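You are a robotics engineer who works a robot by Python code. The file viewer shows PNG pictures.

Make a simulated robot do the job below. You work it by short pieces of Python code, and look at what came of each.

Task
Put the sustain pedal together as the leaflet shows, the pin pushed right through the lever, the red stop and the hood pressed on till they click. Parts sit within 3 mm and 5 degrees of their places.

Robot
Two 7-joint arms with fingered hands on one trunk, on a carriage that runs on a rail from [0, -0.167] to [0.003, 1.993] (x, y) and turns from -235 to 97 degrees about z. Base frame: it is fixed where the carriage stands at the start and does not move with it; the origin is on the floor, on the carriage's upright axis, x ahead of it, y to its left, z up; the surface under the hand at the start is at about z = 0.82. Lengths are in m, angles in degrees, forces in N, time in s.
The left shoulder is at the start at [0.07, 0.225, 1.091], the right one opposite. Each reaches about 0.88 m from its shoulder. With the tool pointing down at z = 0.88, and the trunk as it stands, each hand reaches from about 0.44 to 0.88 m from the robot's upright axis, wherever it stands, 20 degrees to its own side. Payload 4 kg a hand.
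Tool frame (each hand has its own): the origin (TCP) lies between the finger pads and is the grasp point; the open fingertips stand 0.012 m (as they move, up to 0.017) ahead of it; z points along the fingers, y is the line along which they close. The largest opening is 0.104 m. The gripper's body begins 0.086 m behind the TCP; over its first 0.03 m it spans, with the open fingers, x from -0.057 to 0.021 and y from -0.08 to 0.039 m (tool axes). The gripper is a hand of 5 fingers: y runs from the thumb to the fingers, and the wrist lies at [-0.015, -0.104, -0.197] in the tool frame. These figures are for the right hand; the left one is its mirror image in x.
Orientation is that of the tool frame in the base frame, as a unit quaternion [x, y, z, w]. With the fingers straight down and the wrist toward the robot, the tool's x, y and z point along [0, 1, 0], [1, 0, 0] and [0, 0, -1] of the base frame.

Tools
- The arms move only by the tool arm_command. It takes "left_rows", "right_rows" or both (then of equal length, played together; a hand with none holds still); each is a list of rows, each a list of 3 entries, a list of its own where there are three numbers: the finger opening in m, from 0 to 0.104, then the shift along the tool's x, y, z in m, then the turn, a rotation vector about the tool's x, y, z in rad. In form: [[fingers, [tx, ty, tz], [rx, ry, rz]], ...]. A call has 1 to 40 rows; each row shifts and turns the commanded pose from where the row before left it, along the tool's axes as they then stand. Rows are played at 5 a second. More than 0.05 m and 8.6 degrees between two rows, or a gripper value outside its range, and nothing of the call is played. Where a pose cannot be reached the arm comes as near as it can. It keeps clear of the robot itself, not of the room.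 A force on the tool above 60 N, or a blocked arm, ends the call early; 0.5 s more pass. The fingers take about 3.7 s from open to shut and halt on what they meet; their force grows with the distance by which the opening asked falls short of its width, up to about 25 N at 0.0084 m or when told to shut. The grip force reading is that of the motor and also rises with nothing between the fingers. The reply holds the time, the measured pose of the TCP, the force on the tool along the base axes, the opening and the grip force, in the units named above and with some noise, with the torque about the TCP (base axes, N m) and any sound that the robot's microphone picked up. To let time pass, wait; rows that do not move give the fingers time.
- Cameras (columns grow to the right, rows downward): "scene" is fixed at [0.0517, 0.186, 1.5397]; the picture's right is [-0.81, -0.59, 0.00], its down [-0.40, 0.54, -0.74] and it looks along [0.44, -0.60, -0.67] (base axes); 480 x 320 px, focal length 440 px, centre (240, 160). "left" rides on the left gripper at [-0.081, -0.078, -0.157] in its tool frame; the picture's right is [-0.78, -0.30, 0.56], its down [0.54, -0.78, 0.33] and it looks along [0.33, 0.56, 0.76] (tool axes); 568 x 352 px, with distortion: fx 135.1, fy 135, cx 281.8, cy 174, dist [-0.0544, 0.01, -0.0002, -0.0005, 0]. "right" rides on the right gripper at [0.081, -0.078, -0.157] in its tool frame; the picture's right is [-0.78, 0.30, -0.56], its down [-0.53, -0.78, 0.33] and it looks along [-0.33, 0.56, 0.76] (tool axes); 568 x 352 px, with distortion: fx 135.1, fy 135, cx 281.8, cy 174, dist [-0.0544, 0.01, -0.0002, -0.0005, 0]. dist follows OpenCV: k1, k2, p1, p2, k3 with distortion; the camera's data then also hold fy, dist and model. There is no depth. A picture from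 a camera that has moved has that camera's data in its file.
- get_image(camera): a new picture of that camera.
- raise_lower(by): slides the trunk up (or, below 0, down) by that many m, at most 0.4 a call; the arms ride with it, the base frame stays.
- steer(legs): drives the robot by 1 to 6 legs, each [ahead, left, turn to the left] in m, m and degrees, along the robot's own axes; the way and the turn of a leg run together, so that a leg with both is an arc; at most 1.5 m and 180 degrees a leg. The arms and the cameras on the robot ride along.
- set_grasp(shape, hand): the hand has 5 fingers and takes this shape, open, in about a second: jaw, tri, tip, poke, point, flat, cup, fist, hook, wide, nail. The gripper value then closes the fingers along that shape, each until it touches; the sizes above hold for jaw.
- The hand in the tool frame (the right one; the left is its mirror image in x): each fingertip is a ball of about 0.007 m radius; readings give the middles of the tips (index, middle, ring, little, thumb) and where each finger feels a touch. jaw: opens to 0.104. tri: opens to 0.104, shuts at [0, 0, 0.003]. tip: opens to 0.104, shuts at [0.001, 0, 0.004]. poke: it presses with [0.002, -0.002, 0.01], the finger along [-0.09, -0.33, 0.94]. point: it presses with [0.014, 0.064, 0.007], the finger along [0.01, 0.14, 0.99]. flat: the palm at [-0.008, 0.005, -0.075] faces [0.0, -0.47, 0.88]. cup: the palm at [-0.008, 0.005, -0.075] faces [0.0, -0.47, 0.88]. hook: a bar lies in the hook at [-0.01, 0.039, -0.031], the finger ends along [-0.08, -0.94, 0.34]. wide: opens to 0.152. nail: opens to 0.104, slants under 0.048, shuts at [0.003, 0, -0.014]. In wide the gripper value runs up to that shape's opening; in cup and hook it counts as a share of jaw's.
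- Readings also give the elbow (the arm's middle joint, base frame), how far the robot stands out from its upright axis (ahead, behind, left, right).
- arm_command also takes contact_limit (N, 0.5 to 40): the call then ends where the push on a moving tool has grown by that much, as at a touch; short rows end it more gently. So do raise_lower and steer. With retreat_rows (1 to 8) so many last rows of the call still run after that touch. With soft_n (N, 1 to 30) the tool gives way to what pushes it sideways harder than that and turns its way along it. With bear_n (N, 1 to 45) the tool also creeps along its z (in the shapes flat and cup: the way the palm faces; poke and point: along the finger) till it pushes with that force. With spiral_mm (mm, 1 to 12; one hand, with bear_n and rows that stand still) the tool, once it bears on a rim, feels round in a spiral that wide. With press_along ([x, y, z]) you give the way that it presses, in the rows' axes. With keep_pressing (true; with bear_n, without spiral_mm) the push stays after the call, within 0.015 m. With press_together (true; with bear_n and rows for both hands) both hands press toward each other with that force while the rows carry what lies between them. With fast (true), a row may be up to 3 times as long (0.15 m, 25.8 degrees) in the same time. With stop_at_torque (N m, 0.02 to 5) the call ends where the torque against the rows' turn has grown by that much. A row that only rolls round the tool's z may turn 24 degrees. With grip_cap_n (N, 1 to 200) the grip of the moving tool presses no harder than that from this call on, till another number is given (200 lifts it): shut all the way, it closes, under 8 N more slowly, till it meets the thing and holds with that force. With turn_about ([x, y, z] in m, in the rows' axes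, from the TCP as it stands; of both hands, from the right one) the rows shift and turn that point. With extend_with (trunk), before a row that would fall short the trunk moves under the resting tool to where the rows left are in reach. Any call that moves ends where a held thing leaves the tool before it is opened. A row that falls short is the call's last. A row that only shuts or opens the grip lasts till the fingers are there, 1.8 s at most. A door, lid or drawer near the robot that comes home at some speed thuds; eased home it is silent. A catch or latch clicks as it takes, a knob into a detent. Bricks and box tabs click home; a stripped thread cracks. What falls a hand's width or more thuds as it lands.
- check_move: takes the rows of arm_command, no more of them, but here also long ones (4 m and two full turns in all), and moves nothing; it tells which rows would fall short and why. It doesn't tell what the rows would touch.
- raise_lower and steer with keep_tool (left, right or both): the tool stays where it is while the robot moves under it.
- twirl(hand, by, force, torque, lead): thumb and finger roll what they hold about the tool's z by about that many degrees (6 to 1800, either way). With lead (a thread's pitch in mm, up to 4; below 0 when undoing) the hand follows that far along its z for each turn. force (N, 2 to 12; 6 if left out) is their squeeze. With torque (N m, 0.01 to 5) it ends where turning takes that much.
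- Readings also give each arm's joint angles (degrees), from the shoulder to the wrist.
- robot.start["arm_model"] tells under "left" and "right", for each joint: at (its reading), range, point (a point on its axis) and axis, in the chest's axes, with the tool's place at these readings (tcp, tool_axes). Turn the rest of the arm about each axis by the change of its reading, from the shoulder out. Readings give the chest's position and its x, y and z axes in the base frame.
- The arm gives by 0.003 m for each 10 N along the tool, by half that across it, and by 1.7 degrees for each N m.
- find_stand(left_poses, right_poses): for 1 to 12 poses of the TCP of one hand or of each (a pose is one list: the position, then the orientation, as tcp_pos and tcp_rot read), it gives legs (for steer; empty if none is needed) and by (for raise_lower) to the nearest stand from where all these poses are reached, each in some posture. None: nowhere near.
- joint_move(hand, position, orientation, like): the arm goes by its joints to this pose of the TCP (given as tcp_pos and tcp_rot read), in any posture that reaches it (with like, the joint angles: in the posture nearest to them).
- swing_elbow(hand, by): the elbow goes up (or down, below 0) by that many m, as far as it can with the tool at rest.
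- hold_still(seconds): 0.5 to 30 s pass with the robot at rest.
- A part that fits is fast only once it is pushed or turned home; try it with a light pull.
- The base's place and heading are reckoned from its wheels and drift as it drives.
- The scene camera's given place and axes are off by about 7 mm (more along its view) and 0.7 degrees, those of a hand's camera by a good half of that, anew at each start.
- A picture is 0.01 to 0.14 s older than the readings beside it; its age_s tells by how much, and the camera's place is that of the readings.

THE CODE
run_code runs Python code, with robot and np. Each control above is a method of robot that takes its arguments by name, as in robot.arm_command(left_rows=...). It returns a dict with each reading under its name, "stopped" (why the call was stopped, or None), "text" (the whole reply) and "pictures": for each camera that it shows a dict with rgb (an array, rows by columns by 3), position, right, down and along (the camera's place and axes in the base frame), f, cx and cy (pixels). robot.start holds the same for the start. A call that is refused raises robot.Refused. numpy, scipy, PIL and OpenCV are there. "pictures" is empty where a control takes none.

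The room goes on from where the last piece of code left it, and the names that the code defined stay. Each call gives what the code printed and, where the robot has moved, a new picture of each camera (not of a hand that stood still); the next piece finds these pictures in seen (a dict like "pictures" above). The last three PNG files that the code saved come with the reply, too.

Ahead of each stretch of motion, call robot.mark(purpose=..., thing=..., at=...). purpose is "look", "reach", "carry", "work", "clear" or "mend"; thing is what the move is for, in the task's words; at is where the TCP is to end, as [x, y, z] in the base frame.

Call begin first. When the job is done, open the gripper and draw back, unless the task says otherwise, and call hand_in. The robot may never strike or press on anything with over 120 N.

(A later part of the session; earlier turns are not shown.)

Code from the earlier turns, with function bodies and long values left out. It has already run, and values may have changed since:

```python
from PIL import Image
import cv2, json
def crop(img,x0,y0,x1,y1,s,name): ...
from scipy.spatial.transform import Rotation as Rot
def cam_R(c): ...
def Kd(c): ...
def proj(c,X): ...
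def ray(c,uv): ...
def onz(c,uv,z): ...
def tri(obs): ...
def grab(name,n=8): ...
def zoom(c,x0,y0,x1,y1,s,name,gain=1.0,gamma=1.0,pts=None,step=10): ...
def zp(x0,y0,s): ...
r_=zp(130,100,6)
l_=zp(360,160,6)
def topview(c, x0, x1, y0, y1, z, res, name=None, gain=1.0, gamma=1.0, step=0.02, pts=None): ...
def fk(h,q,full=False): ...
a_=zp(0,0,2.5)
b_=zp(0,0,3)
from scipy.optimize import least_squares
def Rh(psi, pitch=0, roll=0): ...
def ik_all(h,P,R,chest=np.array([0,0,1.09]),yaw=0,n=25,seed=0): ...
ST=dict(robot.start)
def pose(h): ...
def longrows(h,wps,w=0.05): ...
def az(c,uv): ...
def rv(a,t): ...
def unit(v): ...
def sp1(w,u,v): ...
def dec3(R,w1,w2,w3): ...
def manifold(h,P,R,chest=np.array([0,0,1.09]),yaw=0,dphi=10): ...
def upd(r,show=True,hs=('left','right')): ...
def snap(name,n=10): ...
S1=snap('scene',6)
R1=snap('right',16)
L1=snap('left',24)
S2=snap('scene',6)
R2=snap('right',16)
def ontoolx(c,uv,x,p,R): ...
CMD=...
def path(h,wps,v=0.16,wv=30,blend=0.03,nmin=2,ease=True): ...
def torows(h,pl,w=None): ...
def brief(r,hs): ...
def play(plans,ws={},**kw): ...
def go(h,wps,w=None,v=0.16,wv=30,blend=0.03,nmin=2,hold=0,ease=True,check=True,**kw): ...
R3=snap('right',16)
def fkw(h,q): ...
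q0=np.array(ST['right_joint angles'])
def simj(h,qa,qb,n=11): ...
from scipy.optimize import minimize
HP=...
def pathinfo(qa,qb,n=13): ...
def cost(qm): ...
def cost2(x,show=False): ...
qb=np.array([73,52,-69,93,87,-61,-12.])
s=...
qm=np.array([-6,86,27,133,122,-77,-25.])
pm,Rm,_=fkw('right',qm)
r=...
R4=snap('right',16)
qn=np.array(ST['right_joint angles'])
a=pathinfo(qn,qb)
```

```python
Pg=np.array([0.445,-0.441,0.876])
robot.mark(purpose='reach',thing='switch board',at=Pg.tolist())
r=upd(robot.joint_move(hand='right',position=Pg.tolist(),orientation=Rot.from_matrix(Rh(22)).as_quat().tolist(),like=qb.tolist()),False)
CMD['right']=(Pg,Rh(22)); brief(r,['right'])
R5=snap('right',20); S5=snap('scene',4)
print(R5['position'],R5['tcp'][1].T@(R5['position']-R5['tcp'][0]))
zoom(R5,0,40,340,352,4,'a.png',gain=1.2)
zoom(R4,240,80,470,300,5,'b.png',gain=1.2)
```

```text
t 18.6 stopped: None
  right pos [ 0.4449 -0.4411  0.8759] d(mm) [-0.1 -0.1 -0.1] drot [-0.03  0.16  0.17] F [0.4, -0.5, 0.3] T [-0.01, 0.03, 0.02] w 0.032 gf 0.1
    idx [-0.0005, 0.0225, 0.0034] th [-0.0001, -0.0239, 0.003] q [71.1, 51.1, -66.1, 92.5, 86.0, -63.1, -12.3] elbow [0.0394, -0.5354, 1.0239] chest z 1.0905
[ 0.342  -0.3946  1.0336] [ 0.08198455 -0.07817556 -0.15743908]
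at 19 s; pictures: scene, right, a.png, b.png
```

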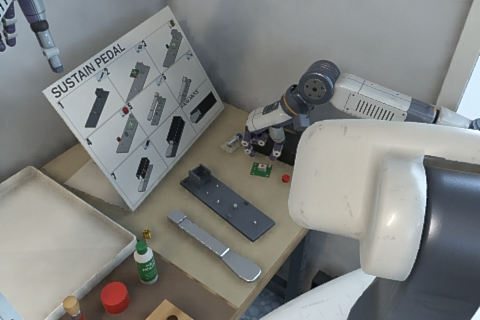

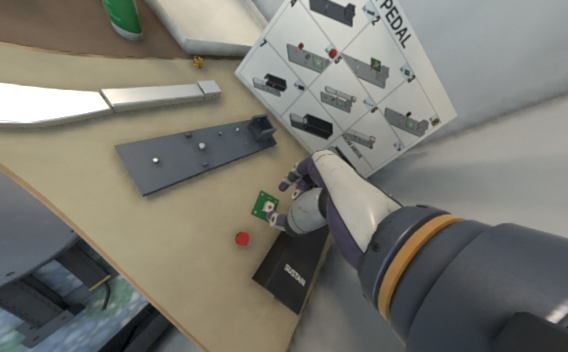

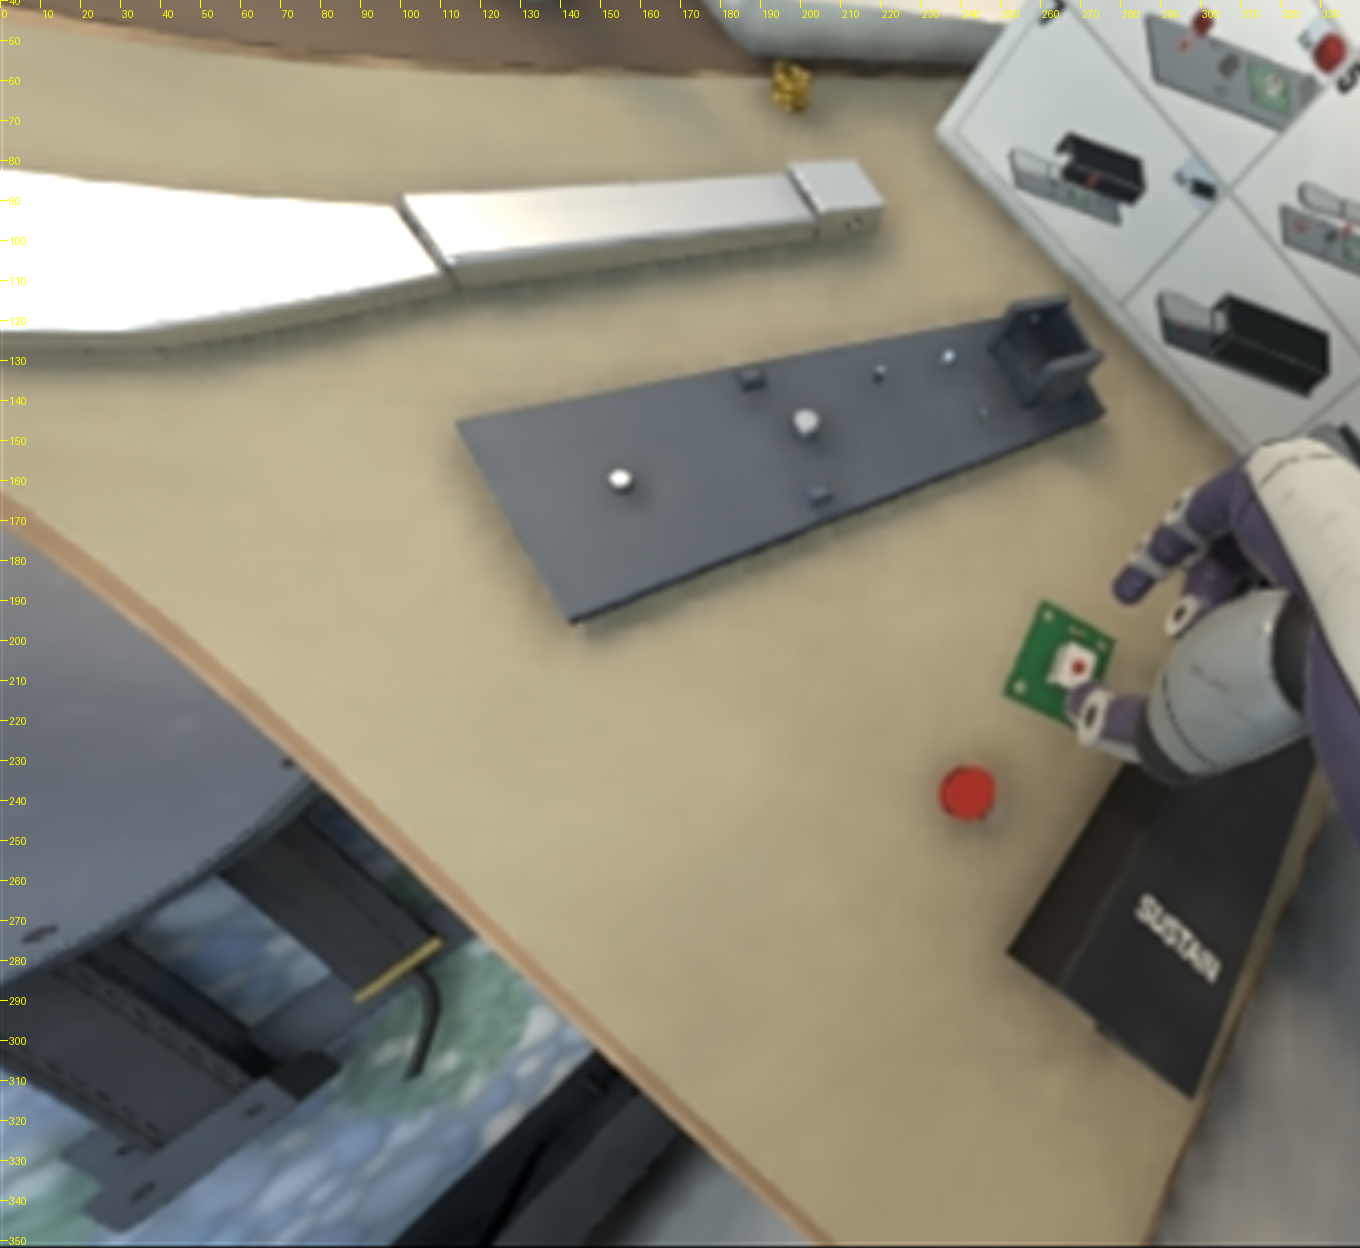

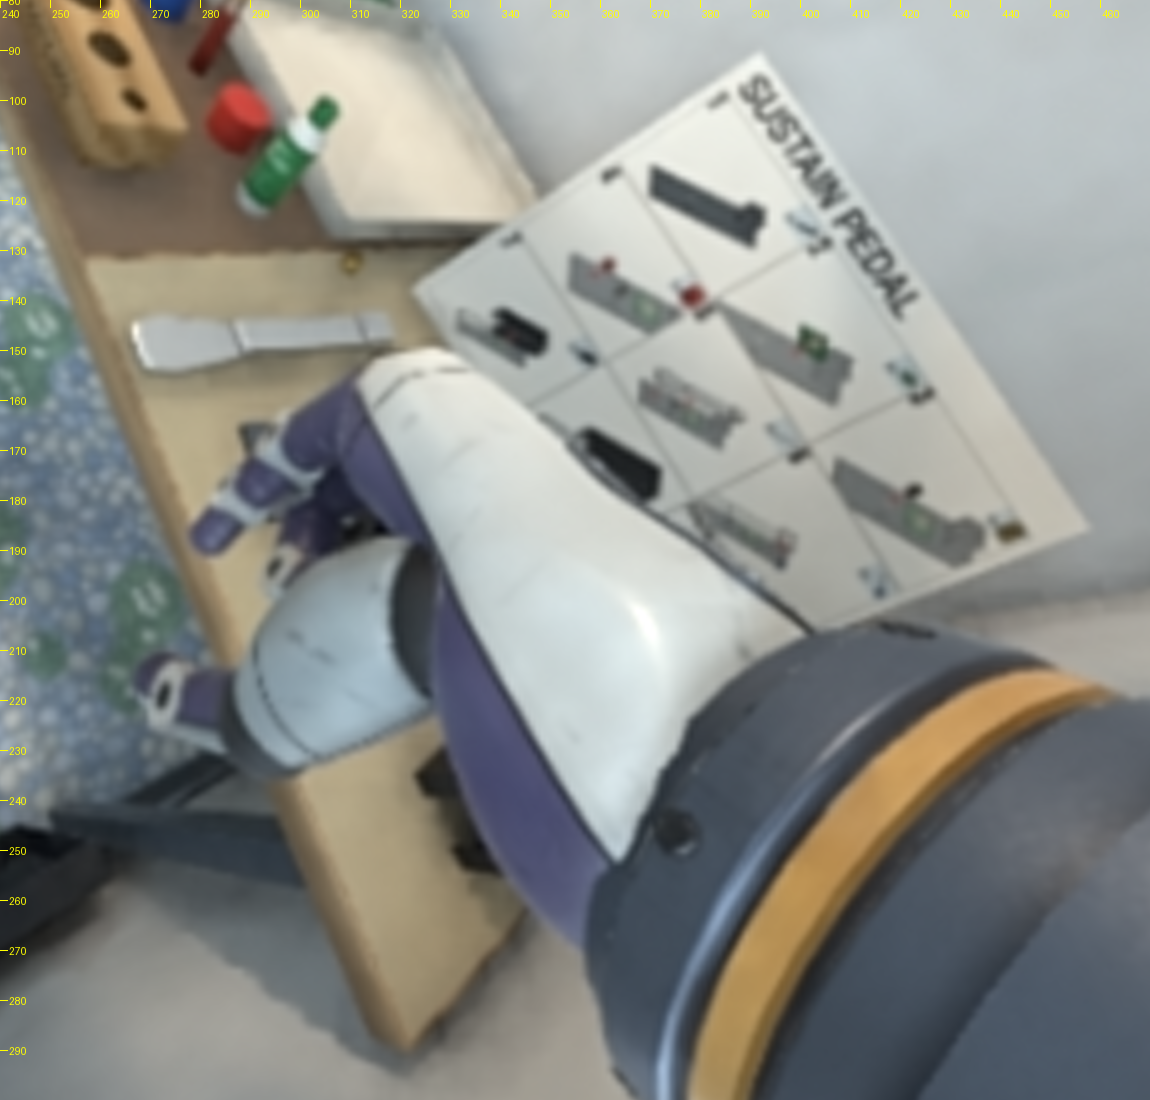

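```python
from scipy.ndimage import map_coordinates, gaussian_filter1d
PAR={};PRI={}
def par(n,v,s): PAR[n]=float(v);PRI[n]=(float(v),s)
VIEW={};OBS={}
for cn,st,sr in(('right',0.004,0.4),('left',0.004,0.4),('scene',0.009,0.7)):
    for a in 'xyz': par(f'{cn}.t{a}',0,st); par(f'{cn}.r{a}',0,np.radians(sr))
    par(cn+'.cx',-0.25,0.3);par(cn+'.cy',-0.25,0.3);par(cn+'.f',0,0.001)
def addview(n,c,st=0.0006,sr=0.12):
    VIEW[n]=c; c['Y']=(c['rgb']@np.array([0.299,0.587,0.114])).astype(float); c['R']=cam_R(c)
    if c['name']!='scene':
        for a in 'xyz': par(f'{n}.t{a}',0,st); par(f'{n}.r{a}',0,np.radians(sr))
def g3(P,p): return np.array([P[p+'x'],P[p+'y'],P[p+'z']])
def rodr(v): return cv2.Rodrigues(np.asarray(v,float))[0]
def camc(n,P=None):
    P=P or PAR; c=VIEW[n]; cn=c['name']; R=c['R']; pos=c['position']+R.T@g3(P,cn+'.t'); R=rodr(g3(P,cn+'.r'))@R
    if cn!='scene':
        D=rodr(g3(P,n+'.r')); t=c['tcp'][0]; pos=t+D@(pos-t)+g3(P,n+'.t'); R=R@D.T
    o=dict(c); o.update(position=pos,right=R[0],down=R[1],along=R[2],R=R,cx=c['cx']+P[cn+'.cx'],cy=c['cy']+P[cn+'.cy'],f=c['f']*(1+P[cn+'.f']),fy=c.get('fy',c['f'])*(1+P[cn+'.f'])); return o
def frame(P,o,z=None):
    a=np.radians(P[o+'.yaw']); return np.array([P[o+'.x'],P[o+'.y'],P['zt']+P.get(o+'.z',0)]),np.array([[np.cos(a),-np.sin(a),0],[np.sin(a),np.cos(a),0],[0,0,1]])
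def W_(P,o,X): t,R=frame(P,o); return np.asarray(X,float)@R.T+t
def seg(A,B,t0=0.1,t1=0.9,n=12): A=np.asarray(A,float);B=np.asarray(B,float); return A+np.linspace(t0,t1,n)[:,None]*(B-A)
def addpt(key,v,fn,uv,s=0.4): OBS[(v,key)]=dict(v=v,fn=fn,kind='pt',uv=np.array(uv,float),s=s)
def addedge(key,v,fn,kind='edge',s=0.35,minc=6,pol=0): OBS[(v,key)]=dict(v=v,fn=fn,kind=kind,s=s,minc=minc,pol=pol,ok=None)
MASK={}
def inmask(v,uv):
    c=VIEW[v];h,w=c['Y'].shape; bad=~((uv[:,0]>3)&(uv[:,0]<w-4)&(uv[:,1]>3)&(uv[:,1]<h-4))
    for poly in MASK.get(v,[])+MASK.get(c['name'],[]):
        pl=np.array(poly,np.float32); bad|=np.array([np.isfinite(p[0]) and cv2.pointPolygonTest(pl,(float(p[0]),float(p[1])),False)>=0 for p in uv])
    return bad
def measure(rng=2.0,views=None,keys=None):
    for k,o in OBS.items():
        if o['kind']=='pt' or (views and o['v'] not in views) or (keys and not any(k[1].startswith(x) for x in keys)): continue
        c=camc(o['v']); uv=proj(c,o['fn'](PAR,c)); tg=np.gradient(uv,axis=0); sp=np.linalg.norm(tg,axis=1,keepdims=True); tg=tg/sp; nr=np.c_[-tg[:,1],tg[:,0]]
        ok=~inmask(o['v'],uv); ss=np.arange(-rng-2,rng+2.01,0.1); out=uv.copy(); img=o['img'] if 'img' in o else VIEW[o['v']]['Y']
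        for i in np.where(ok)[0]:
            al=np.linspace(-1,1,5)*min(2.5,max(0.5,sp[i,0]/2))
            pts=(uv[i]+ss[:,None,None]*nr[i]+al[None,:,None]*tg[i]).astype(np.float32)
            pr=cv2.remap(img.astype(np.float32),pts[...,0],pts[...,1],cv2.INTER_CUBIC).mean(1).astype(float)
            if o['kind']=='edge':
                g=gaussian_filter1d(pr,5,order=1)*10; g=np.abs(g) if o['pol']==0 else g*o['pol']
            else: g=gaussian_filter1d(pr,7,order=2)*100*(1 if o['kind']=='dark' else -1)
            m=np.abs(ss)<=rng; j=np.argmax(np.where(m,g,-1e9))
            if g[j]<o['minc'] or abs(ss[j])>rng-0.15: ok[i]=False; continue
            dj=0.5*(g[j-1]-g[j+1])/(g[j-1]-2*g[j]+g[j+1]); out[i]=uv[i]+(ss[j]+0.1*dj)*nr[i]
        o.update(ok=ok,uv=out,nr=nr)
def obsres(o,P,c):
    uv=proj(c,o['fn'](P,c))
    if o['kind']=='pt': return (uv-o['uv']).ravel()
    return ((uv-o['uv'])*o['nr']).sum(1)[o['ok']]
class Tr(dict):
    def __getitem__(s,k): s.used.add(k); return dict.__getitem__(s,k)
    def get(s,k,d=None):
        if k in s: s.used.add(k)
        return dict.get(s,k,d)
SD={}
def solve(free=None,views=None,iters=5,verbose=False):
    names=[n for n in PAR if free is None or any(n.startswith(f) for f in free)]; idx={n:i for i,n in enumerate(names)}
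    obs=[o for o in OBS.values() if (o['kind']=='pt' or (o['ok'] is not None and o['ok'].any())) and (views is None or o['v'] in views)]
    cdep={}
    for v in set(o['v'] for o in obs):
        T=Tr(PAR);T.used=set();camc(v,T);cdep[v]=[n for n in T.used if n in idx]
    for o in obs:
        T=Tr(PAR);T.used=set();o['fn'](T,camc(o['v']));o['dep']=[n for n in T.used if n in idx]
    obs=[o for o in obs if o['dep'] or cdep[o['v']]]
    sg=np.array([PRI[n][1] for n in names])
    for it in range(iters):
        H=np.eye(len(names)); g=np.array([(PAR[n]-PRI[n][0])/PRI[n][1] for n in names])
        C={v:camc(v) for v in cdep}; PP={n:{**PAR,n:PAR[n]+1e-3*PRI[n][1]} for n in names}; CC={(v,n):camc(v,PP[n]) for v in cdep for n in cdep[v]}
        for o in obs:
            v=o['v']; r=obsres(o,PAR,C[v]); dep=list(set(cdep[v]+o['dep']))
            J=np.array([(obsres(o,PP[n],CC.get((v,n),C[v]))-r)/1e-3 for n in dep]).T
            s=o['s']*(1 if o['kind']=='pt' else max(1,np.sqrt(len(r)/6)))
            w=1/s**2/(1+(r/(o['s']*(2 if o['kind']!='pt' else 6)))**2); ii=[idx[n] for n in dep]
            H[np.ix_(ii,ii)]+=J.T@(J*w[:,None]); g[ii]+=J.T@(r*w)
        d=-np.linalg.solve(H,g)*sg
        for n,x in zip(names,d): PAR[n]+=x
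    cov=np.linalg.inv(H)
    for n in names: SD[n]=np.sqrt(cov[idx[n],idx[n]])*PRI[n][1]
def report(views=None,keys=None):
    for v in (views or VIEW):
        c=camc(v); s=''
        for (vv,k),o in OBS.items():
            if vv!=v or (keys and not any(k.startswith(x) for x in keys)): continue
            if o['kind']=='pt': r=obsres(o,PAR,c); s+=f' {k}({r[0]:.1f},{r[1]:.1f})'
            elif o['ok'] is not None and o['ok'].any(): r=obsres(o,PAR,c); s+=f' {k}[{len(r)}:{np.median(r):.2f}]'
        print(v,s)
def show(*pre):
    for p in pre:
        print('  '.join(f"{n}={PAR[n]*k:.2f}±{SD.get(n,0)*k:.2f}" for n in PAR if n.startswith(p) for k in [1 if n.split('.')[-1] in('yaw','tilt','cx','cy','roll','pitch') else (180/np.pi if n.split('.')[-1] in('rx','ry','rz') else 1000)]))
def overlay(v,x0,y0,x1,y1,s,name,extra=None,keys=None,**kw):
    c=camc(v); pts=[proj(c,o['fn'](PAR,c)).reshape(-1,2) for (vv,k),o in OBS.items() if vv==v and (keys is None or any(k.startswith(x) for x in keys))]
    if extra is not None: pts.append(proj(c,np.asarray(extra)).reshape(-1,2))
    return zoom(c,x0,y0,x1,y1,s,name,pts=np.vstack(pts) if pts else None,**kw)
S4=snap('scene',1)
for n,c in dict(S1=S1,R1=R1,L1=L1,R3=R3,R4=R4,R5=R5).items(): addview(n,c)
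par('zt',0.822,0.01)
for n,v,s in [('base.x',0.449,.02),('base.y',-0.312,.02),('base.yaw',-8.5,5),('B.L',0.23,.02),('B.W',0.067,.02),('B.t',0.004,.002),
 ('board.x',0.445,.02),('board.y',-0.441,.02),('board.yaw',22,5),('D.L',0.045,.01),('D.W',0.04,.01),('D.t',0.002,.0005),('D.hx',0.017,.005),('D.hy',0.015,.005),('D.bz',0.012,.005),('D.bx',0,.005),('D.by',0,.005),
 ('hood.x',0.44,.02),('hood.y',-0.53,.02),('hood.yaw',5,5),('H.L',0.152,.02),('H.W',0.067,.02),('H.t',0.047,.02),
 ('leaf.x',0.59,.03),('leaf.y',-0.175,.03),('leaf.z',0.003,.01),('leaf.yaw',10,5),('leaf.tilt',30,8),('leaf.W',0.415,.03),('leaf.H',0.30,.03),
 ('B.sx',-0.03,.01),('B.sz',0.016,.01),('B.rx_',-0.087,.01),('B.rz_',0.010,.01)]: par(n,v,s)
def leaf(P,u,v):
    t=np.radians(P['leaf.tilt']); return W_(P,'leaf',[v*np.sin(t),-u,v*np.cos(t)])
for i,f in enumerate([0.024,0.344,0.665,0.985]): par(f'leaf.u{i}',0.415*f,0.02)
for i,f in enumerate([0.028,0.321,0.611,0.90]): par(f'leaf.v{i}',0.30*f,0.02)
def corner(o,d,sx,sy,top): return lambda P,c:W_(P,o,[sx*P[d+'.L']/2,sy*P[d+'.W']/2,P[d+'.t']*top])
z1=zp(170,110,8);z3=zp(100,100,7);z5=zp(0,40,4);z4=zp(240,80,5);z3c=zp(170,0,4.5);zl=zp(400,190,12);zb=zp(490,200,14);z3b=zp(228,175,14);zs=zp(243,152,20)
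LC={'BL':lambda P,c:leaf(P,0,0),'TL':lambda P,c:leaf(P,0,P['leaf.H']),'TR':lambda P,c:leaf(P,P['leaf.W'],P['leaf.H']),'BR':lambda P,c:leaf(P,P['leaf.W'],0)}
init=[('S1','BL',b_(397,632)),('S1','TL',b_(125,273)),('S1','TR',b_(503,15)),('S1','BR',b_(673,323)),('R1','BL',r_(494,84)),('R1','TL',a_(637,28)),('R1','TR',a_(880,265)),('L1','BL',l_(50,338)),('L1','TL',a_(789,399)),('L1','TR',a_(1184,41)),('L1','BR',a_(1223,321)),
('R3','BL',z3c(281,323)),('R3','TR',z3c(1293,510)),('R5','BL',z5(935,134)),('R4','BL',z4(412,291)),('R4','TL',z4(759,50)),('R4','TR',z4(1090,527))]
for v,k,uv in init: addpt('i'+k,v,LC[k],uv,1.0)
for v,sx,sy,top,uv in [('S1',1,1,1,z1(77,575)),('S1',-1,1,0,z1(660,1053)),('S1',-1,-1,1,z1(840,900)),('R1',-1,1,1,r_(351,527)),('R1',-1,-1,1,r_(480,616)),('R1',1,-1,1,r_(748,311)),('R3',-1,1,1,z3(85,310)),('R3',-1,-1,1,z3(287,655)),('R3',1,-1,1,z3(1228,290)),('R5',-1,1,1,z5(455,423)),('R5',-1,-1,1,z5(571,620)),('R5',1,-1,1,z5(1105,409)),('L1',1,1,1,zl(112,188)),('L1',1,-1,1,zl(430,93))]:
    addpt(f'ibase{sx}{sy}',v,corner('base','B',sx,sy,top),uv,1.0)
def hole(o,sx,sy): return lambda P,c:W_(P,o,[sx*P['D.hx'],sy*P['D.hy'],P['D.t']/2])
for v,sx,sy,uv in [('R3',1,1,z3b(463,247)),('R3',1,-1,z3b(652,352)),('R3',-1,1,z3b(360,495)),('L1',1,1,zb(221,342)),('L1',1,-1,zb(367,208)),('L1',-1,1,zb(665,523)),('S1',1,1,zs(193,418)),('S1',1,-1,zs(239,240)),('S1',-1,1,zs(476,460))]:
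    addpt(f'hole{sx}{sy}',v,hole('board',sx,sy),uv,0.35)
for v,uv in [('R3',z3b(569,426)),('L1',zb(634,362)),('S1',zs(379,268))]: addpt('btn',v,lambda P,c:W_(P,'board',[P['D.bx'],P['D.by'],P['D.bz']]),uv,0.35)
solve(iters=12); report(); show('right','left','scene','zt','base','B.','board','D.','leaf')
```

```text
S1  iBL(0.3,0.8) iTL(0.5,-0.3) iTR(-0.2,0.1) iBR(-0.2,-0.4) ibase11(-0.7,0.4) ibase-11(-0.0,0.3) ibase-1-1(-0.3,-0.6) hole11(-0.1,-0.2) hole1-1(0.1,0.1) hole-11(-0.0,0.1) btn(0.1,-0.1)
R1  iBL(-0.1,0.0) iTL(-0.0,-0.7) iTR(0.5,0.6) ibase-11(0.1,0.1) ibase-1-1(0.4,0.7) ibase1-1(0.1,0.2)
L1  iBL(-0.3,0.2) iTL(0.5,-0.7) iTR(0.0,-0.1) iBR(-0.2,0.2) ibase11(0.2,-0.0) ibase1-1(-0.5,0.3) hole11(0.1,0.0) hole1-1(0.0,-0.0) hole-11(0.0,-0.0) btn(-0.1,0.0)
R3  iBL(-0.0,-0.1) iTR(-0.8,-0.2) ibase-11(0.1,0.0) ibase-1-1(-0.1,-0.3) ibase1-1(-0.0,0.1) hole11(-0.1,-0.1) hole1-1(0.1,-0.1) hole-11(0.0,0.0) btn(-0.0,-0.0)
R4  iBL(0.5,-0.4) iTL(0.1,0.8) iTR(0.3,0.2)
R5  iBL(-0.2,-0.3) ibase-11(0.3,0.2) ibase-1-1(-0.5,-0.0) ibase1-1(0.1,0.7)
right.tx=-0.94±2.76  right.rx=0.06±0.25  right.ty=-1.54±2.93  right.ry=0.08±0.21  right.tz=-0.66±2.68  right.rz=-0.26±0.23  right.cx=-0.32±0.29  right.cy=-0.30±0.29  right.f=-0.04±0.99
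left.tx=1.28±3.08  left.rx=-0.12±0.29  left.ty=-2.36±3.06  left.ry=-0.00±0.28  left.tz=-1.15±3.04  left.rz=-0.10±0.27  left.cx=-0.26±0.29  left.cy=-0.23±0.29  left.f=-0.01±1.00
scene.tx=2.74±6.12  scene.rx=0.37±0.31  scene.ty=3.27±5.70  scene.ry=-0.02±0.35  scene.tz=2.77±5.50  scene.rz=0.39±0.28  scene.cx=-0.25±0.30  scene.cy=-0.26±0.30  scene.f=0.01±1.00
zt=820.38±3.98
base.x=450.80±2.51  base.y=-312.36±2.64  base.yaw=-8.37±0.38
B.L=228.90±2.27  B.W=66.69±1.11  B.t=4.74±1.41  B.sx=-30.00±10.00  B.sz=16.00±10.00  B.rx_=-87.00±10.00  B.rz_=10.00±10.00
board.x=445.94±2.54  board.y=-443.88±2.87  board.yaw=23.44±0.76
D.L=45.00±10.00  D.W=40.00±10.00  D.t=1.96±0.50  D.hx=16.84±0.24  D.hy=15.00±0.35  D.bz=13.35±0.98  D.bx=-2.11±0.37  D.by=-1.74±0.76
leaf.x=590.67±3.11  leaf.y=-174.68±2.90  leaf.z=2.37±2.09  leaf.yaw=10.28±0.36  leaf.tilt=30.32±0.40  leaf.W=418.00±3.33  leaf.H=299.80±2.28  leaf.u0=9.96±20.00  leaf.u1=142.76±20.00  leaf.u2=275.98±20.00  leaf.u3=408.77±20.00  leaf.v0=8.40±20.00  leaf.v1=96.30±20.00  leaf.v2=183.30±20.00  leaf.v3=270.00±20.00
at 19 s; pictures: none, as the robot has not moved
```

```python
MASK['right']=[[(308,150),(330,146),(360,172),(402,203),(440,205),(568,232),(568,352),(402,352),(368,305),(352,268),(330,240),(300,240),(284,232),(283,205),(288,160)]]
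MASK['left']=[[(0,232),(150,205),(200,170),(235,148),(255,150),(283,165),(270,195),(282,222),(308,240),(304,258),(240,236),(203,278),(180,352),(0,352)]]
F32=[[(275,184),(292,160),(310,152),(305,200),(280,194)],[(264,210),(290,208),(290,232),(266,229)]]
for v in('R3','R4','R5'): MASK[v]=list(F32)
MASK['R1']=[[(280,168),(290,155),(312,150),(312,185),(285,180)],[(255,240),(285,215),(295,240),(258,252)]]
MASK['S1']=[[(298,122),(480,120),(480,320),(270,320),(300,235),(285,215),(290,170)]]
def boxside(o,d,side,t0=0.08,t1=0.92,n=14,z0=0,force=None):
    # silhouette edge of a lying box, side in 'F','K'(back),'L','R'
    sx,sy={'F':(-1,0),'K':(1,0),'L':(0,1),'R':(0,-1)}[side]
    def fn(P,c):
        t,R=frame(P,o); cl=R.T@(c['position']-t); a,b=P[d+'.L']/2,P[d+'.W']/2
        facing=(cl[0]*sx>a) if sx else (cl[1]*sy>b)
        z=P[d+'.t'] if (force=='top' or not facing) else z0
        return W_(P,o,seg([sx*a,-b,z],[sx*a,b,z],t0,t1,n) if sx else seg([-a,sy*b,z],[a,sy*b,z],t0,t1,n))
    return fn
def addleaf(v):
    for i in range(4):
        addedge(f'lu{i}',v,lambda P,c,i=i:seg(leaf(P,P[f'leaf.u{i}'],P['leaf.v0']),leaf(P,P[f'leaf.u{i}'],P['leaf.v3']),0.03,0.97,24),'dark',0.35,4)
        addedge(f'lv{i}',v,lambda P,c,i=i:seg(leaf(P,P['leaf.u0'],P[f'leaf.v{i}']),leaf(P,P['leaf.u3'],P[f'leaf.v{i}']),0.03,0.97,30),'dark',0.35,4)
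for v in VIEW: addleaf(v)
for v,sides in dict(S1={'F':(.08,.92),'L':(.03,.97),'R':(.03,.8)},R1={'F':(.08,.92),'L':(.03,.95),'R':(.03,.95)},L1={'F':(.08,.92),'K':(.08,.92),'L':(.03,.97),'R':(.03,.75)},R3={'F':(.08,.92),'L':(.03,.8),'R':(.03,.97)},R5={'F':(.08,.92),'L':(.03,.8),'R':(.03,.97)}).items():
    for s_d,(t0,t1) in sides.items(): addedge('base'+s_d,v,boxside('base','B',s_d,t0,t1,24 if s_d in'LR' else 10),s=0.3)
for v,sides in dict(S1='FKL',R1='FKL',L1='FKLR',R3='FKL',R5='FKL').items():
    for s_d in sides: addedge('board'+s_d,v,boxside('board','D',s_d,0.35 if s_d in 'FR' else 0.12,0.88,7),s=0.3)
for v,sides in dict(S1='KLR',R1='KL',L1='KL',R3='LR',R5='LR').items():
    for s_d in sides: addedge('hood'+s_d,v,boxside('hood','H',s_d,0.1,0.9,14),s=0.3)
for v,sx,sy,top,uv in [('S1',1,1,0,z1(630,305)),('S1',1,1,1,z1(631,205)),('S1',1,-1,1,z1(738,94)),('R5',-1,1,0,z5(1005,951)),('R5',-1,-1,1,z5(1194,1101)),('R1',-1,1,0,r_(813,728)),('R1',1,-1,1,r_(1000,505))]:
    addpt(f'ihood{sx}{sy}{top}',v,corner('hood','H',sx,sy,top),uv,1.0)
solve(free=['hood','H.'],iters=8)
par('tipr',0.0065,0.001);par('thumbr',0.007,0.001)
def tcpc(n,P):
    c=VIEW[n]; return c['tcp'][0]+g3(P,n+'.t'),rodr(g3(P,n+'.r'))@c['tcp'][1]
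def ballarc(Cfn,rfn,a0,a1,n=9):
    # angles in the picture: 0 = right, 90 = down
    def fn(P,c):
        C=Cfn(P); d=unit(C-c['position']); e1=unit(c['right']-d*(d@c['right'])); e2=np.cross(d,e1); a=np.radians(np.linspace(a0,a1,n))
        return C+rfn(P)*(np.cos(a)[:,None]*e1+np.sin(a)[:,None]*e2)
    return fn
# mount as given (tool frame): mean over the readings
MT={h:np.mean([c['tcp'][1].T@(c['position']-c['tcp'][0]) for c in cs],0) for h,cs in(('right',[R1,R2,R3,R4,R5]),('left',[L1]))}
MR={h:Rot.from_matrix([cam_R(c)@c['tcp'][1] for c in cs]).mean().as_matrix() for h,cs in(('right',[R1,R2,R3,R4,R5]),('left',[L1]))}
print(MT,MR)
measure(3.0); solve(iters=4); measure(1.5); solve(iters=4); measure(1.2); solve(iters=4)
report(keys=['l','base','board','hood','hole']); show('right','left','scene','zt','base','B.','board','D.','hood','H.','leaf','R1','R3','R4','R5','L1')
overlay('R5',0,0,470,352,3,'a.png',gain=1.2)
```

```text
{'right': array([ 0.08132795, -0.07860768, -0.15744941]), 'left': array([-0.08165683, -0.0781094 , -0.15722628])} {'right': array([[-0.7760777 ,  0.29514033, -0.55731103],
       [-0.5345099 , -0.77682149,  0.33293772],
       [-0.33466784,  0.55627381,  0.76062927]]), 'left': array([[-0.7754899 , -0.29540888,  0.55798657],
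       [ 0.53491968, -0.77688326,  0.33213452],
       [ 0.33537494,  0.55604496,  0.76048514]])}
S1  hole11(-0.2,-0.2) hole1-1(0.1,0.0) hole-11(-0.1,-0.0) lu0[20:0.04] lv0[30:-0.10] lu1[20:-0.09] lv1[26:0.03] lu2[20:-0.03] lv2[23:-0.00] lu3[17:-0.02] lv3[28:0.09] baseF[10:0.01] baseL[24:-0.10] baseR[24:0.12] boardF[7:0.00] boardK[7:0.04] boardL[7:-0.00] hoodK[14:-0.06] hoodL[11:-0.15] hoodR[9:0.12]
R1  lu0[18:-0.00] lv0[2:0.28] lu1[18:0.02] lv1[23:0.10] lu2[19:0.01] lv2[19:0.03] lu3[2:0.90] lv3[26:-0.05] baseF[10:0.18] baseL[24:0.05] baseR[24:-0.03] boardF[7:-0.11] boardK[7:-0.09] boardL[7:-0.01] hoodL[14:-0.12]
L1  hole11(-0.0,0.0) hole1-1(0.2,-0.0) hole-11(0.1,0.2) lu0[18:0.04] lv0[11:0.43] lu1[20:-0.13] lv1[21:-0.03] lu2[22:0.10] lv2[26:0.05] lu3[19:-0.18] lv3[29:-0.08] baseF[10:0.05] baseK[10:-0.02] baseL[24:0.04] baseR[24:-0.12] boardF[7:0.04] boardK[7:-0.09] boardL[7:0.03] boardR[7:-0.07] hoodK[11:0.06] hoodL[5:0.08]
R3  hole11(0.0,0.0) hole1-1(0.1,-0.0) hole-11(0.2,-0.0) lu0[12:0.01] lv0[18:-0.07] lu1[20:-0.06] lv1[24:0.06] lu2[18:0.03] lv2[20:-0.03] lu3[15:-0.07] lv3[19:0.06] baseF[9:-0.01] baseL[24:0.04] baseR[24:0.01] boardF[7:0.01] boardK[7:0.07] boardL[7:-0.03] hoodL[7:0.03] hoodR[10:-0.06]
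R4  lu0[7:-0.65] lu1[14:0.30] lv1[17:-0.11] lu2[16:0.01] lv2[17:0.10] lu3[3:0.86] lv3[19:-0.00]
R5  lu0[13:0.06] lv0[17:-0.05] lu1[20:-0.05] lv1[25:0.07] lu2[17:0.02] lv2[20:0.01] lu3[14:-0.04] lv3[20:0.05] baseF[7:-0.04] baseL[24:-0.00] baseR[24:-0.01] boardF[7:-0.01] boardK[7:0.08] boardL[7:-0.02] hoodL[7:0.01] hoodR[10:-0.00]
right.tx=-0.97±2.03  right.rx=0.20±0.14  right.ty=-5.53±1.97  right.ry=-0.05±0.12  right.tz=-1.70±2.25  right.rz=-0.27±0.15  right.cx=-0.38±0.23  right.cy=-0.30±0.23  right.f=-0.03±0.96
left.tx=2.43±2.35  left.rx=-0.08±0.18  left.ty=-2.73±2.29  left.ry=0.05±0.17  left.tz=1.66±2.45  left.rz=-0.03±0.19  left.cx=-0.48±0.25  left.cy=-0.53±0.26  left.f=-0.28±0.94
scene.tx=5.19±3.21  scene.rx=0.27±0.12  scene.ty=4.46±2.95  scene.ry=0.26±0.18  scene.tz=7.27±3.09  scene.rz=0.17±0.16  scene.cx=-0.20±0.30  scene.cy=-0.23±0.30  scene.f=-0.03±0.99
zt=822.30±3.06
base.x=451.95±1.66  base.y=-310.86±1.63  base.yaw=-8.73±0.20
B.L=229.22±0.88  B.W=67.66±0.35  B.t=6.28±0.53  B.sx=-30.00±10.00  B.sz=16.00±10.00  B.rx_=-87.00±10.00  B.rz_=10.00±10.00
board.x=448.16±1.65  board.y=-441.54±1.73  board.yaw=23.22±0.36
D.L=45.18±0.26  D.W=41.29±0.40  D.t=1.58±0.44  D.hx=16.77±0.18  D.hy=14.97±0.28  D.bz=12.75±0.86  D.bx=-2.05±0.31  D.by=-1.84±0.65
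hood.x=438.32±1.74  hood.y=-521.71±1.88  hood.yaw=4.75±0.28
H.L=152.69±0.97  H.W=58.88±0.84  H.t=45.21±0.78
leaf.x=591.16±2.02  leaf.y=-174.31±1.94  leaf.z=3.98±1.01  leaf.yaw=10.28±0.20  leaf.tilt=29.98±0.16  leaf.W=412.01±1.85  leaf.H=297.39±1.59  leaf.u0=8.50±0.81  leaf.u1=140.39±0.93  leaf.u2=273.62±1.22  leaf.u3=405.37±1.61  leaf.v0=8.44±1.03  leaf.v1=94.09±1.07  leaf.v2=180.98±1.19  leaf.v3=267.02±1.36
R1.tx=-0.27±0.55  R1.rx=-0.00±0.09  R1.ty=-0.14±0.55  R1.ry=-0.00±0.09  R1.tz=-0.36±0.54  R1.rz=-0.11±0.08
R3.tx=0.58±0.41  R3.rx=0.05±0.08  R3.ty=0.44±0.40  R3.ry=0.05±0.08  R3.tz=-0.11±0.41  R3.rz=0.08±0.07
R4.tx=-0.29±0.58  R4.rx=0.02±0.10  R4.ty=-0.03±0.58  R4.ry=-0.07±0.08  R4.tz=0.24±0.56  R4.rz=-0.04±0.10
R5.tx=-0.07±0.41  R5.rx=-0.05±0.08  R5.ty=-0.19±0.41  R5.ry=0.04±0.08  R5.tz=0.31±0.41  R5.rz=0.02±0.07
L1.tx=0.05±0.60  L1.rx=0.01±0.12  L1.ty=-0.06±0.60  L1.ry=-0.00±0.12  L1.tz=-0.04±0.60  L1.rz=0.00±0.12
at 19 s; pictures: a.png
```

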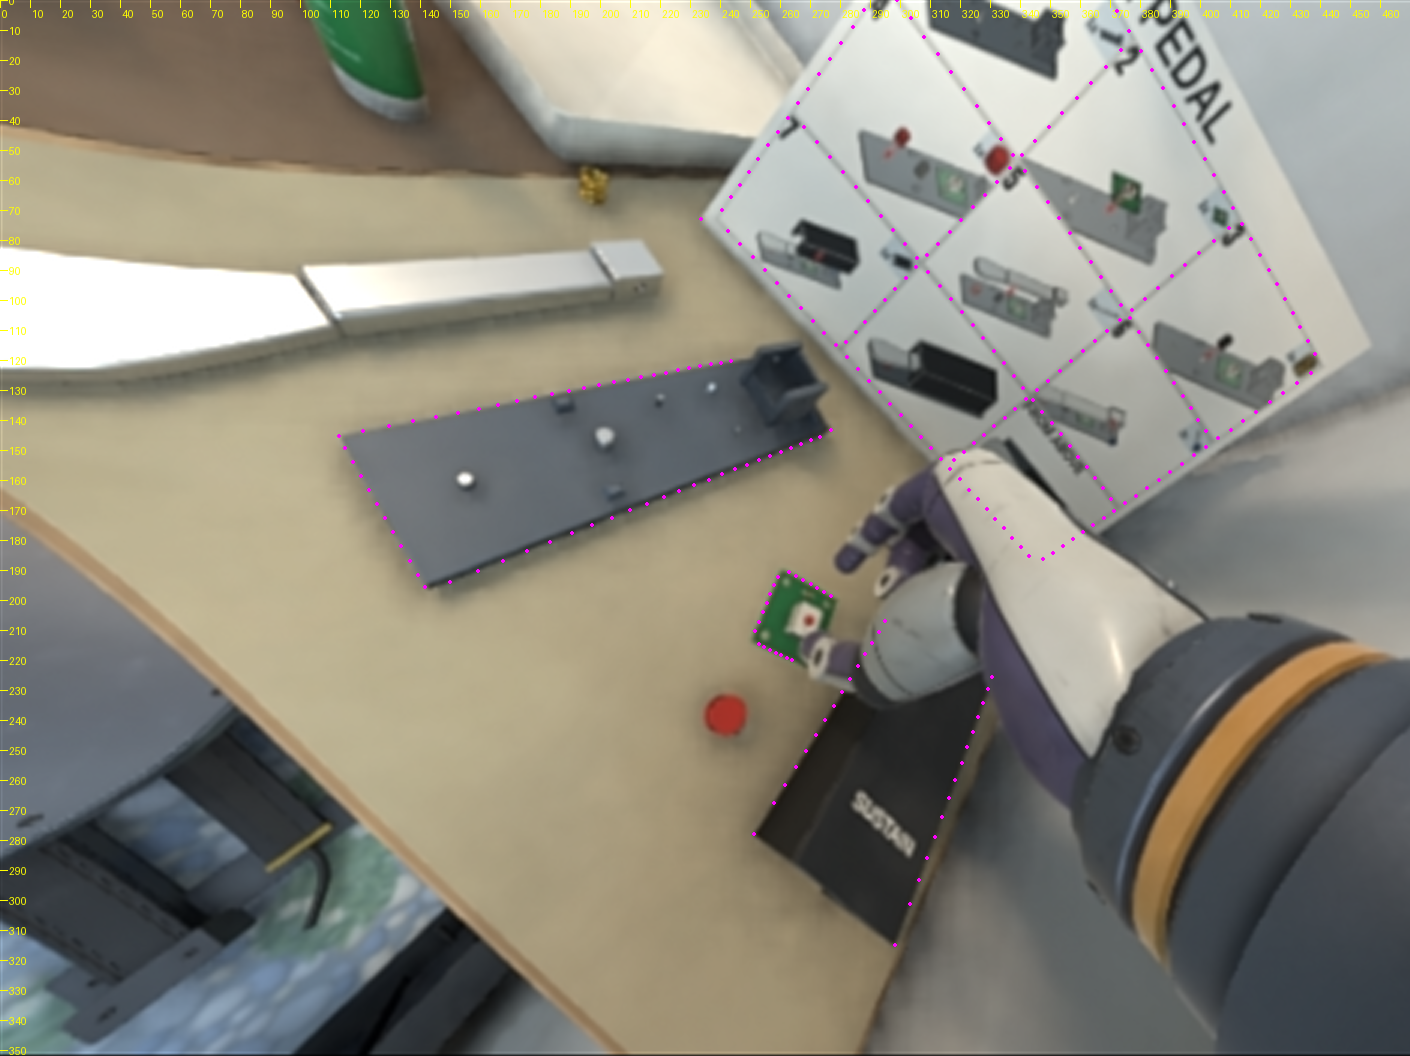

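```python
def fuse(c,extra=None):
    h=c['name']
    if 'tcp_raw' not in c: c['tcp_raw']=c['tcp']; c['cam_raw']=(c['position'].copy(),cam_R(c))
    p1,Ra=c['tcp_raw']; cp,cR=c['cam_raw']; Rb=cR.T@MR[h]; Rm=Rot.from_matrix([Ra,Rb]).mean().as_matrix(); p2=cp-Rb@MT[h]
    p=np.mean([p1,p2]+(extra or []),0); c['tcp']=(p,Rm); c['position']=p+Rm@MT[h]; c['R']=MR[h]@Rm.T; c['right'],c['down'],c['along']=c['R']; return c
addview('R2',R2); addview('S2',S2); addview('S5',S5); MASK['R2']=MASK['R1']
for v in ('R1','R2','R3','R4','R5','L1'): fuse(VIEW[v])
for (v,k),o in list(OBS.items()):
    if v=='R1' and o['kind']!='pt': OBS[('R2',k)]={**o,'v':'R2'}
def tipw(v,i): 
    return lambda P:(lambda pr:pr[0]+pr[1]@VIEW[v]['tips'][i])(tcpc(v,P))
def addtip(v,src,i,a0,a1,s=0.3): addedge(f'tip{i}',v,ballarc(tipw(src,i),(lambda P:P['tipr']) if i<4 else (lambda P:P['thumbr']),a0,a1),s=s,minc=4)
addtip('R5','R5',0,60,215);addtip('R4','R4',0,60,215);addtip('R5','R5',4,150,280);addtip('R4','R4',4,150,280);addtip('R2','R2',4,110,240)
addtip('S2','R2',0,40,200)
addtip('S5','R5',0,10,150);addtip('S5','R5',4,40,170)
ims=[overlay('R5',255,175,300,230,12,'t.png',keys=['tip'],gain=1.3,step=5),overlay('R2',250,225,285,260,12,'t.png',keys=['tip'],gain=1.3,step=5),overlay('S2',262,80,297,112,12,'t.png',keys=['tip'],gain=1.3,step=5),overlay('S5',240,128,295,183,12,'t.png',keys=['tip'],gain=1.6,gamma=.8,step=5)]
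def sheet(ims,name,cols=2):
    rows=[ims[i:i+cols] for i in range(0,len(ims),cols)]; W=max(sum(i.width+4 for i in r) for r in rows); Hh=sum(max(i.height for i in r)+4 for r in rows)
    o=Image.new('RGB',(W,Hh)); y=0
    for r in rows:
        x=0
        for i in r: o.paste(i,(x,y)); x+=i.width+4
        y+=max(i.height for i in r)+4
    o.save(name)
import os
os.remove('t.png'); sheet(ims,'a.png')
```

```text
at 19 s; pictures: a.png
```

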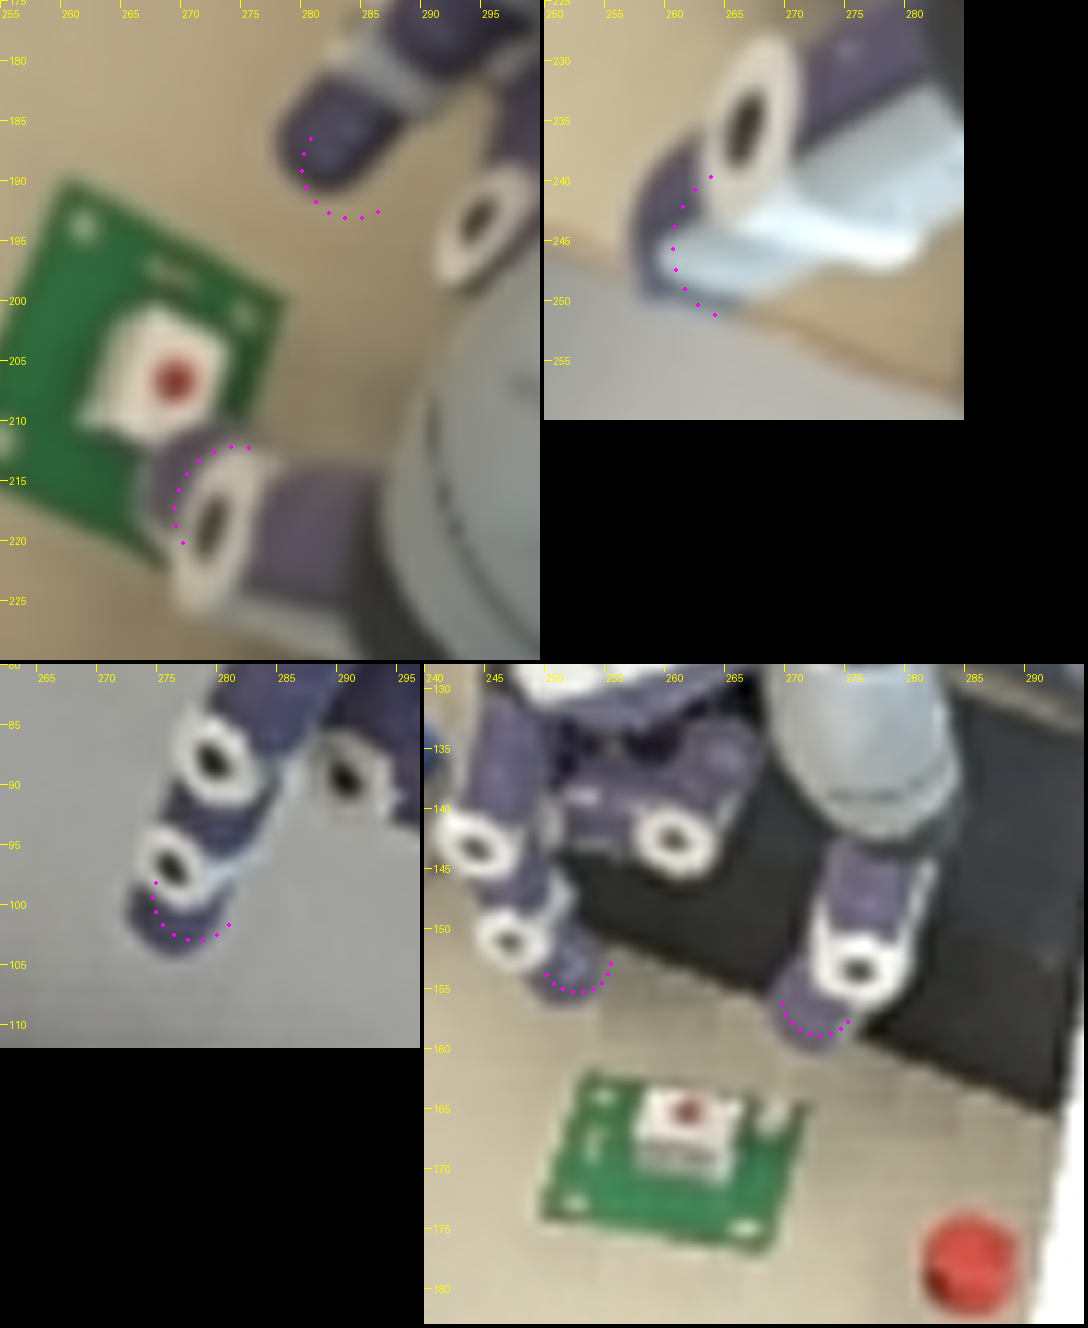

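```python
_inmask=inmask
def measure(rng=2.0,views=None,keys=None):
    for k,o in OBS.items():
        if o['kind']=='pt' or (views and o['v'] not in views) or (keys and not any(k[1].startswith(x) for x in keys)): continue
        c=camc(o['v']); uv=proj(c,o['fn'](PAR,c)); tg=np.gradient(uv,axis=0); sp=np.linalg.norm(tg,axis=1,keepdims=True); tg=tg/sp; nr=np.c_[-tg[:,1],tg[:,0]]
        ok=np.ones(len(uv),bool) if (k[1].startswith('tip') or k[1].endswith('!')) else ~inmask(o['v'],uv)
        ss=np.arange(-rng-2,rng+2.01,0.1); out=uv.copy(); img=(o['img'] if 'img' in o else VIEW[o['v']]['Y']).astype(np.float32)
        for i in np.where(ok)[0]:
            al=np.linspace(-1,1,5)*min(2.5,max(0.4,sp[i,0]/2))
            pts=(uv[i]+ss[:,None,None]*nr[i]+al[None,:,None]*tg[i]).astype(np.float32)
            pr=cv2.remap(img,pts[...,0],pts[...,1],cv2.INTER_CUBIC).mean(1).astype(float)
            if o['kind']=='edge':
                g=gaussian_filter1d(pr,5,order=1)*10; g=np.abs(g) if o['pol']==0 else g*o['pol']
            else: g=gaussian_filter1d(pr,7,order=2)*100*(1 if o['kind']=='dark' else -1)
            m=np.abs(ss)<=rng; j=np.argmax(np.where(m,g,-1e9))
            if g[j]<o['minc'] or abs(ss[j])>rng-0.15: ok[i]=False; continue
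            dj=0.5*(g[j-1]-g[j+1])/(g[j-1]-2*g[j]+g[j+1]); out[i]=uv[i]+(ss[j]+0.1*dj)*nr[i]
        o.update(ok=ok,uv=out,nr=nr)
tmp=[('R5','R5',0,(282.1,186.5)),('R5','R5',4,(271.7,215.6)),('R2','R2',4,(263.5,243.5)),('S2','R2',0,(276.5,100.6)),('S5','R5',0,(251.8,153.1)),('S5','R5',4,(272.2,156.8))]
for v,src,i,uv in tmp: addpt(f'itip{i}',v,lambda P,c,f=tipw(src,i):f(P),uv,0.3)
measure(1.5,views=['R2']); solve(iters=4)
for v,src,i,uv in tmp: OBS[(v,f'itip{i}')]['s']=1.0
for k,o in OBS.items():
    if k[1].startswith('tip'): o['s']=0.45
measure(1.2); solve(iters=4)
report(keys=['tip','itip']); show('tipr','thumbr','right','left','scene','zt','base','B.','board','D.','hood','H.','R1','R3','R4','R5','L1')
def ov(*a,**k): return overlay(*a[:6],'/tmp/t.png',*a[6:],**k)
def zm(*a,**k): return zoom(*a[:6],'/tmp/t.png',*a[6:],**k)
# switch block
for n,v,s in [('K.x',-0.002,.005),('K.y',-0.002,.005),('K.L',0.017,.005),('K.W',0.015,.005),('K.h',0.011,.005)]: par(n,v,s)
blk=lambda sx,sy,top=1,o='board':(lambda P,c:W_(P,o,[P['K.x']+sx*P['K.L']/2,P['K.y']+sy*P['K.W']/2,P['K.h'] if top else P['D.t']]))
for v,sx,sy,top,uv in [('L1',1,-1,1,zb(538,282)),('L1',-1,-1,1,zb(806,380)),('L1',-1,1,1,zb(716,450)),('L1',1,1,1,zb(462,348)),('L1',1,1,0,zb(403,350)),('L1',1,-1,0,zb(478,287)),('S1',1,-1,1,zs(310,222)),('S1',-1,-1,1,zs(474,246)),('S1',1,1,1,zs(287,310)),('S1',-1,1,0,zs(447,394)),('R3',1,-1,1,z3b(638,381)),('R3',1,1,1,z3b(545,333)),('R3',-1,1,0,z3b(458,491))]:
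    addpt(f'blk{sx}{sy}{top}',v,blk(sx,sy,top),uv,0.6)
solve(free=['K.']); show('K.'); report(keys=['blk'])
sheet([ov('R5',245,175,300,230,12,keys=['tip','board'],gain=1.3,step=5,extra=[blk(a,b)(PAR,0) for a in(1,-1) for b in (1,-1)]),ov('R2',250,225,285,260,12,keys=['tip'],gain=1.3,step=5),ov('S2',262,80,297,112,12,keys=['tip'],gain=1.3,step=5),ov('S5',240,128,295,183,12,keys=['tip'],gain=1.6,gamma=.8,step=5)],'a.png')
```

```text
S1 
R1 
L1 
R3 
R4  tip0[9:0.01]
R5  tip0[9:-0.02] itip0(0.4,0.3) itip4(0.9,-0.4)
R2  tip4[4:0.03] itip4(0.6,-0.7)
S2  tip0[9:0.06] itip0(0.1,-0.1)
S5  tip0[9:0.04] tip4[1:0.03] itip0(-0.1,0.5) itip4(-0.3,0.1)
tipr=6.70±0.32
thumbr=6.60±0.45
right.tx=1.77±0.51  right.rx=0.20±0.13  right.ty=-2.29±0.65  right.ry=-0.11±0.11  right.tz=-1.11±1.04  right.rz=-0.35±0.14  right.cx=-0.41±0.22  right.cy=-0.46±0.22  right.f=0.11±0.95
left.tx=3.82±1.70  left.rx=-0.16±0.18  left.ty=-5.50±1.76  left.ry=0.05±0.17  left.tz=-0.41±1.59  left.rz=-0.05±0.18  left.cx=-0.51±0.25  left.cy=-0.46±0.26  left.f=-0.28±0.94
scene.tx=8.10±2.61  scene.rx=0.21±0.11  scene.ty=3.57±1.65  scene.ry=0.29±0.16  scene.tz=5.73±2.53  scene.rz=0.09±0.15  scene.cx=-0.20±0.30  scene.cy=-0.23±0.30  scene.f=-0.02±0.99
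zt=820.68±1.17
base.x=452.56±0.79  base.y=-315.20±0.58  base.yaw=-8.83±0.18
B.L=230.64±0.74  B.W=68.07±0.30  B.t=6.35±0.50  B.sx=-30.00±10.00  B.sz=16.00±10.00  B.rx_=-87.00±10.00  B.rz_=10.00±10.00
board.x=448.62±0.70  board.y=-446.65±0.60  board.yaw=23.13±0.35
D.L=45.43±0.24  D.W=41.49±0.38  D.t=1.67±0.43  D.hx=16.87±0.18  D.hy=15.05±0.27  D.bz=12.86±0.86  D.bx=-2.08±0.31  D.by=-1.85±0.66
hood.x=438.62±0.84  hood.y=-527.34±0.80  hood.yaw=4.68±0.26
H.L=153.58±0.92  H.W=59.22±0.82  H.t=45.52±0.77
R1.tx=0.01±0.43  R1.rx=-0.04±0.09  R1.ty=-0.26±0.46  R1.ry=-0.02±0.09  R1.tz=-0.24±0.50  R1.rz=-0.10±0.07
R3.tx=0.39±0.38  R3.rx=0.07±0.08  R3.ty=0.11±0.39  R3.ry=0.05±0.07  R3.tz=0.38±0.40  R3.rz=0.07±0.07
R4.tx=-0.43±0.57  R4.rx=-0.01±0.10  R4.ty=0.02±0.56  R4.ry=-0.01±0.08  R4.tz=0.01±0.55  R4.rz=0.03±0.09
R5.tx=-0.39±0.38  R5.rx=0.01±0.08  R5.ty=0.15±0.38  R5.ry=0.05±0.07  R5.tz=0.06±0.40  R5.rz=0.01±0.07
L1.tx=0.07±0.59  L1.rx=0.02±0.11  L1.ty=-0.14±0.59  L1.ry=-0.00±0.12  L1.tz=0.00±0.59  L1.rz=0.00±0.12
K.x=-2.21±0.25  K.y=-2.06±0.47  K.L=17.58±0.44  K.W=14.00±0.71  K.h=11.32±0.73
S1  blk1-11(0.4,0.1) blk-1-11(-0.4,0.0) blk111(0.4,-0.3) blk-110(-0.3,-0.3)
R1 
L1  blk1-11(-0.0,0.0) blk-1-11(0.3,0.0) blk-111(0.2,-0.2) blk111(-0.2,-0.0) blk110(-0.3,-0.2) blk1-10(-0.4,-0.2)
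R3  blk1-11(-0.3,0.6) blk111(-0.3,0.5) blk-110(-0.2,-0.6)
R4 
R5 
R2 
S2 
S5
at 19 s; pictures: t.png, a.png
```

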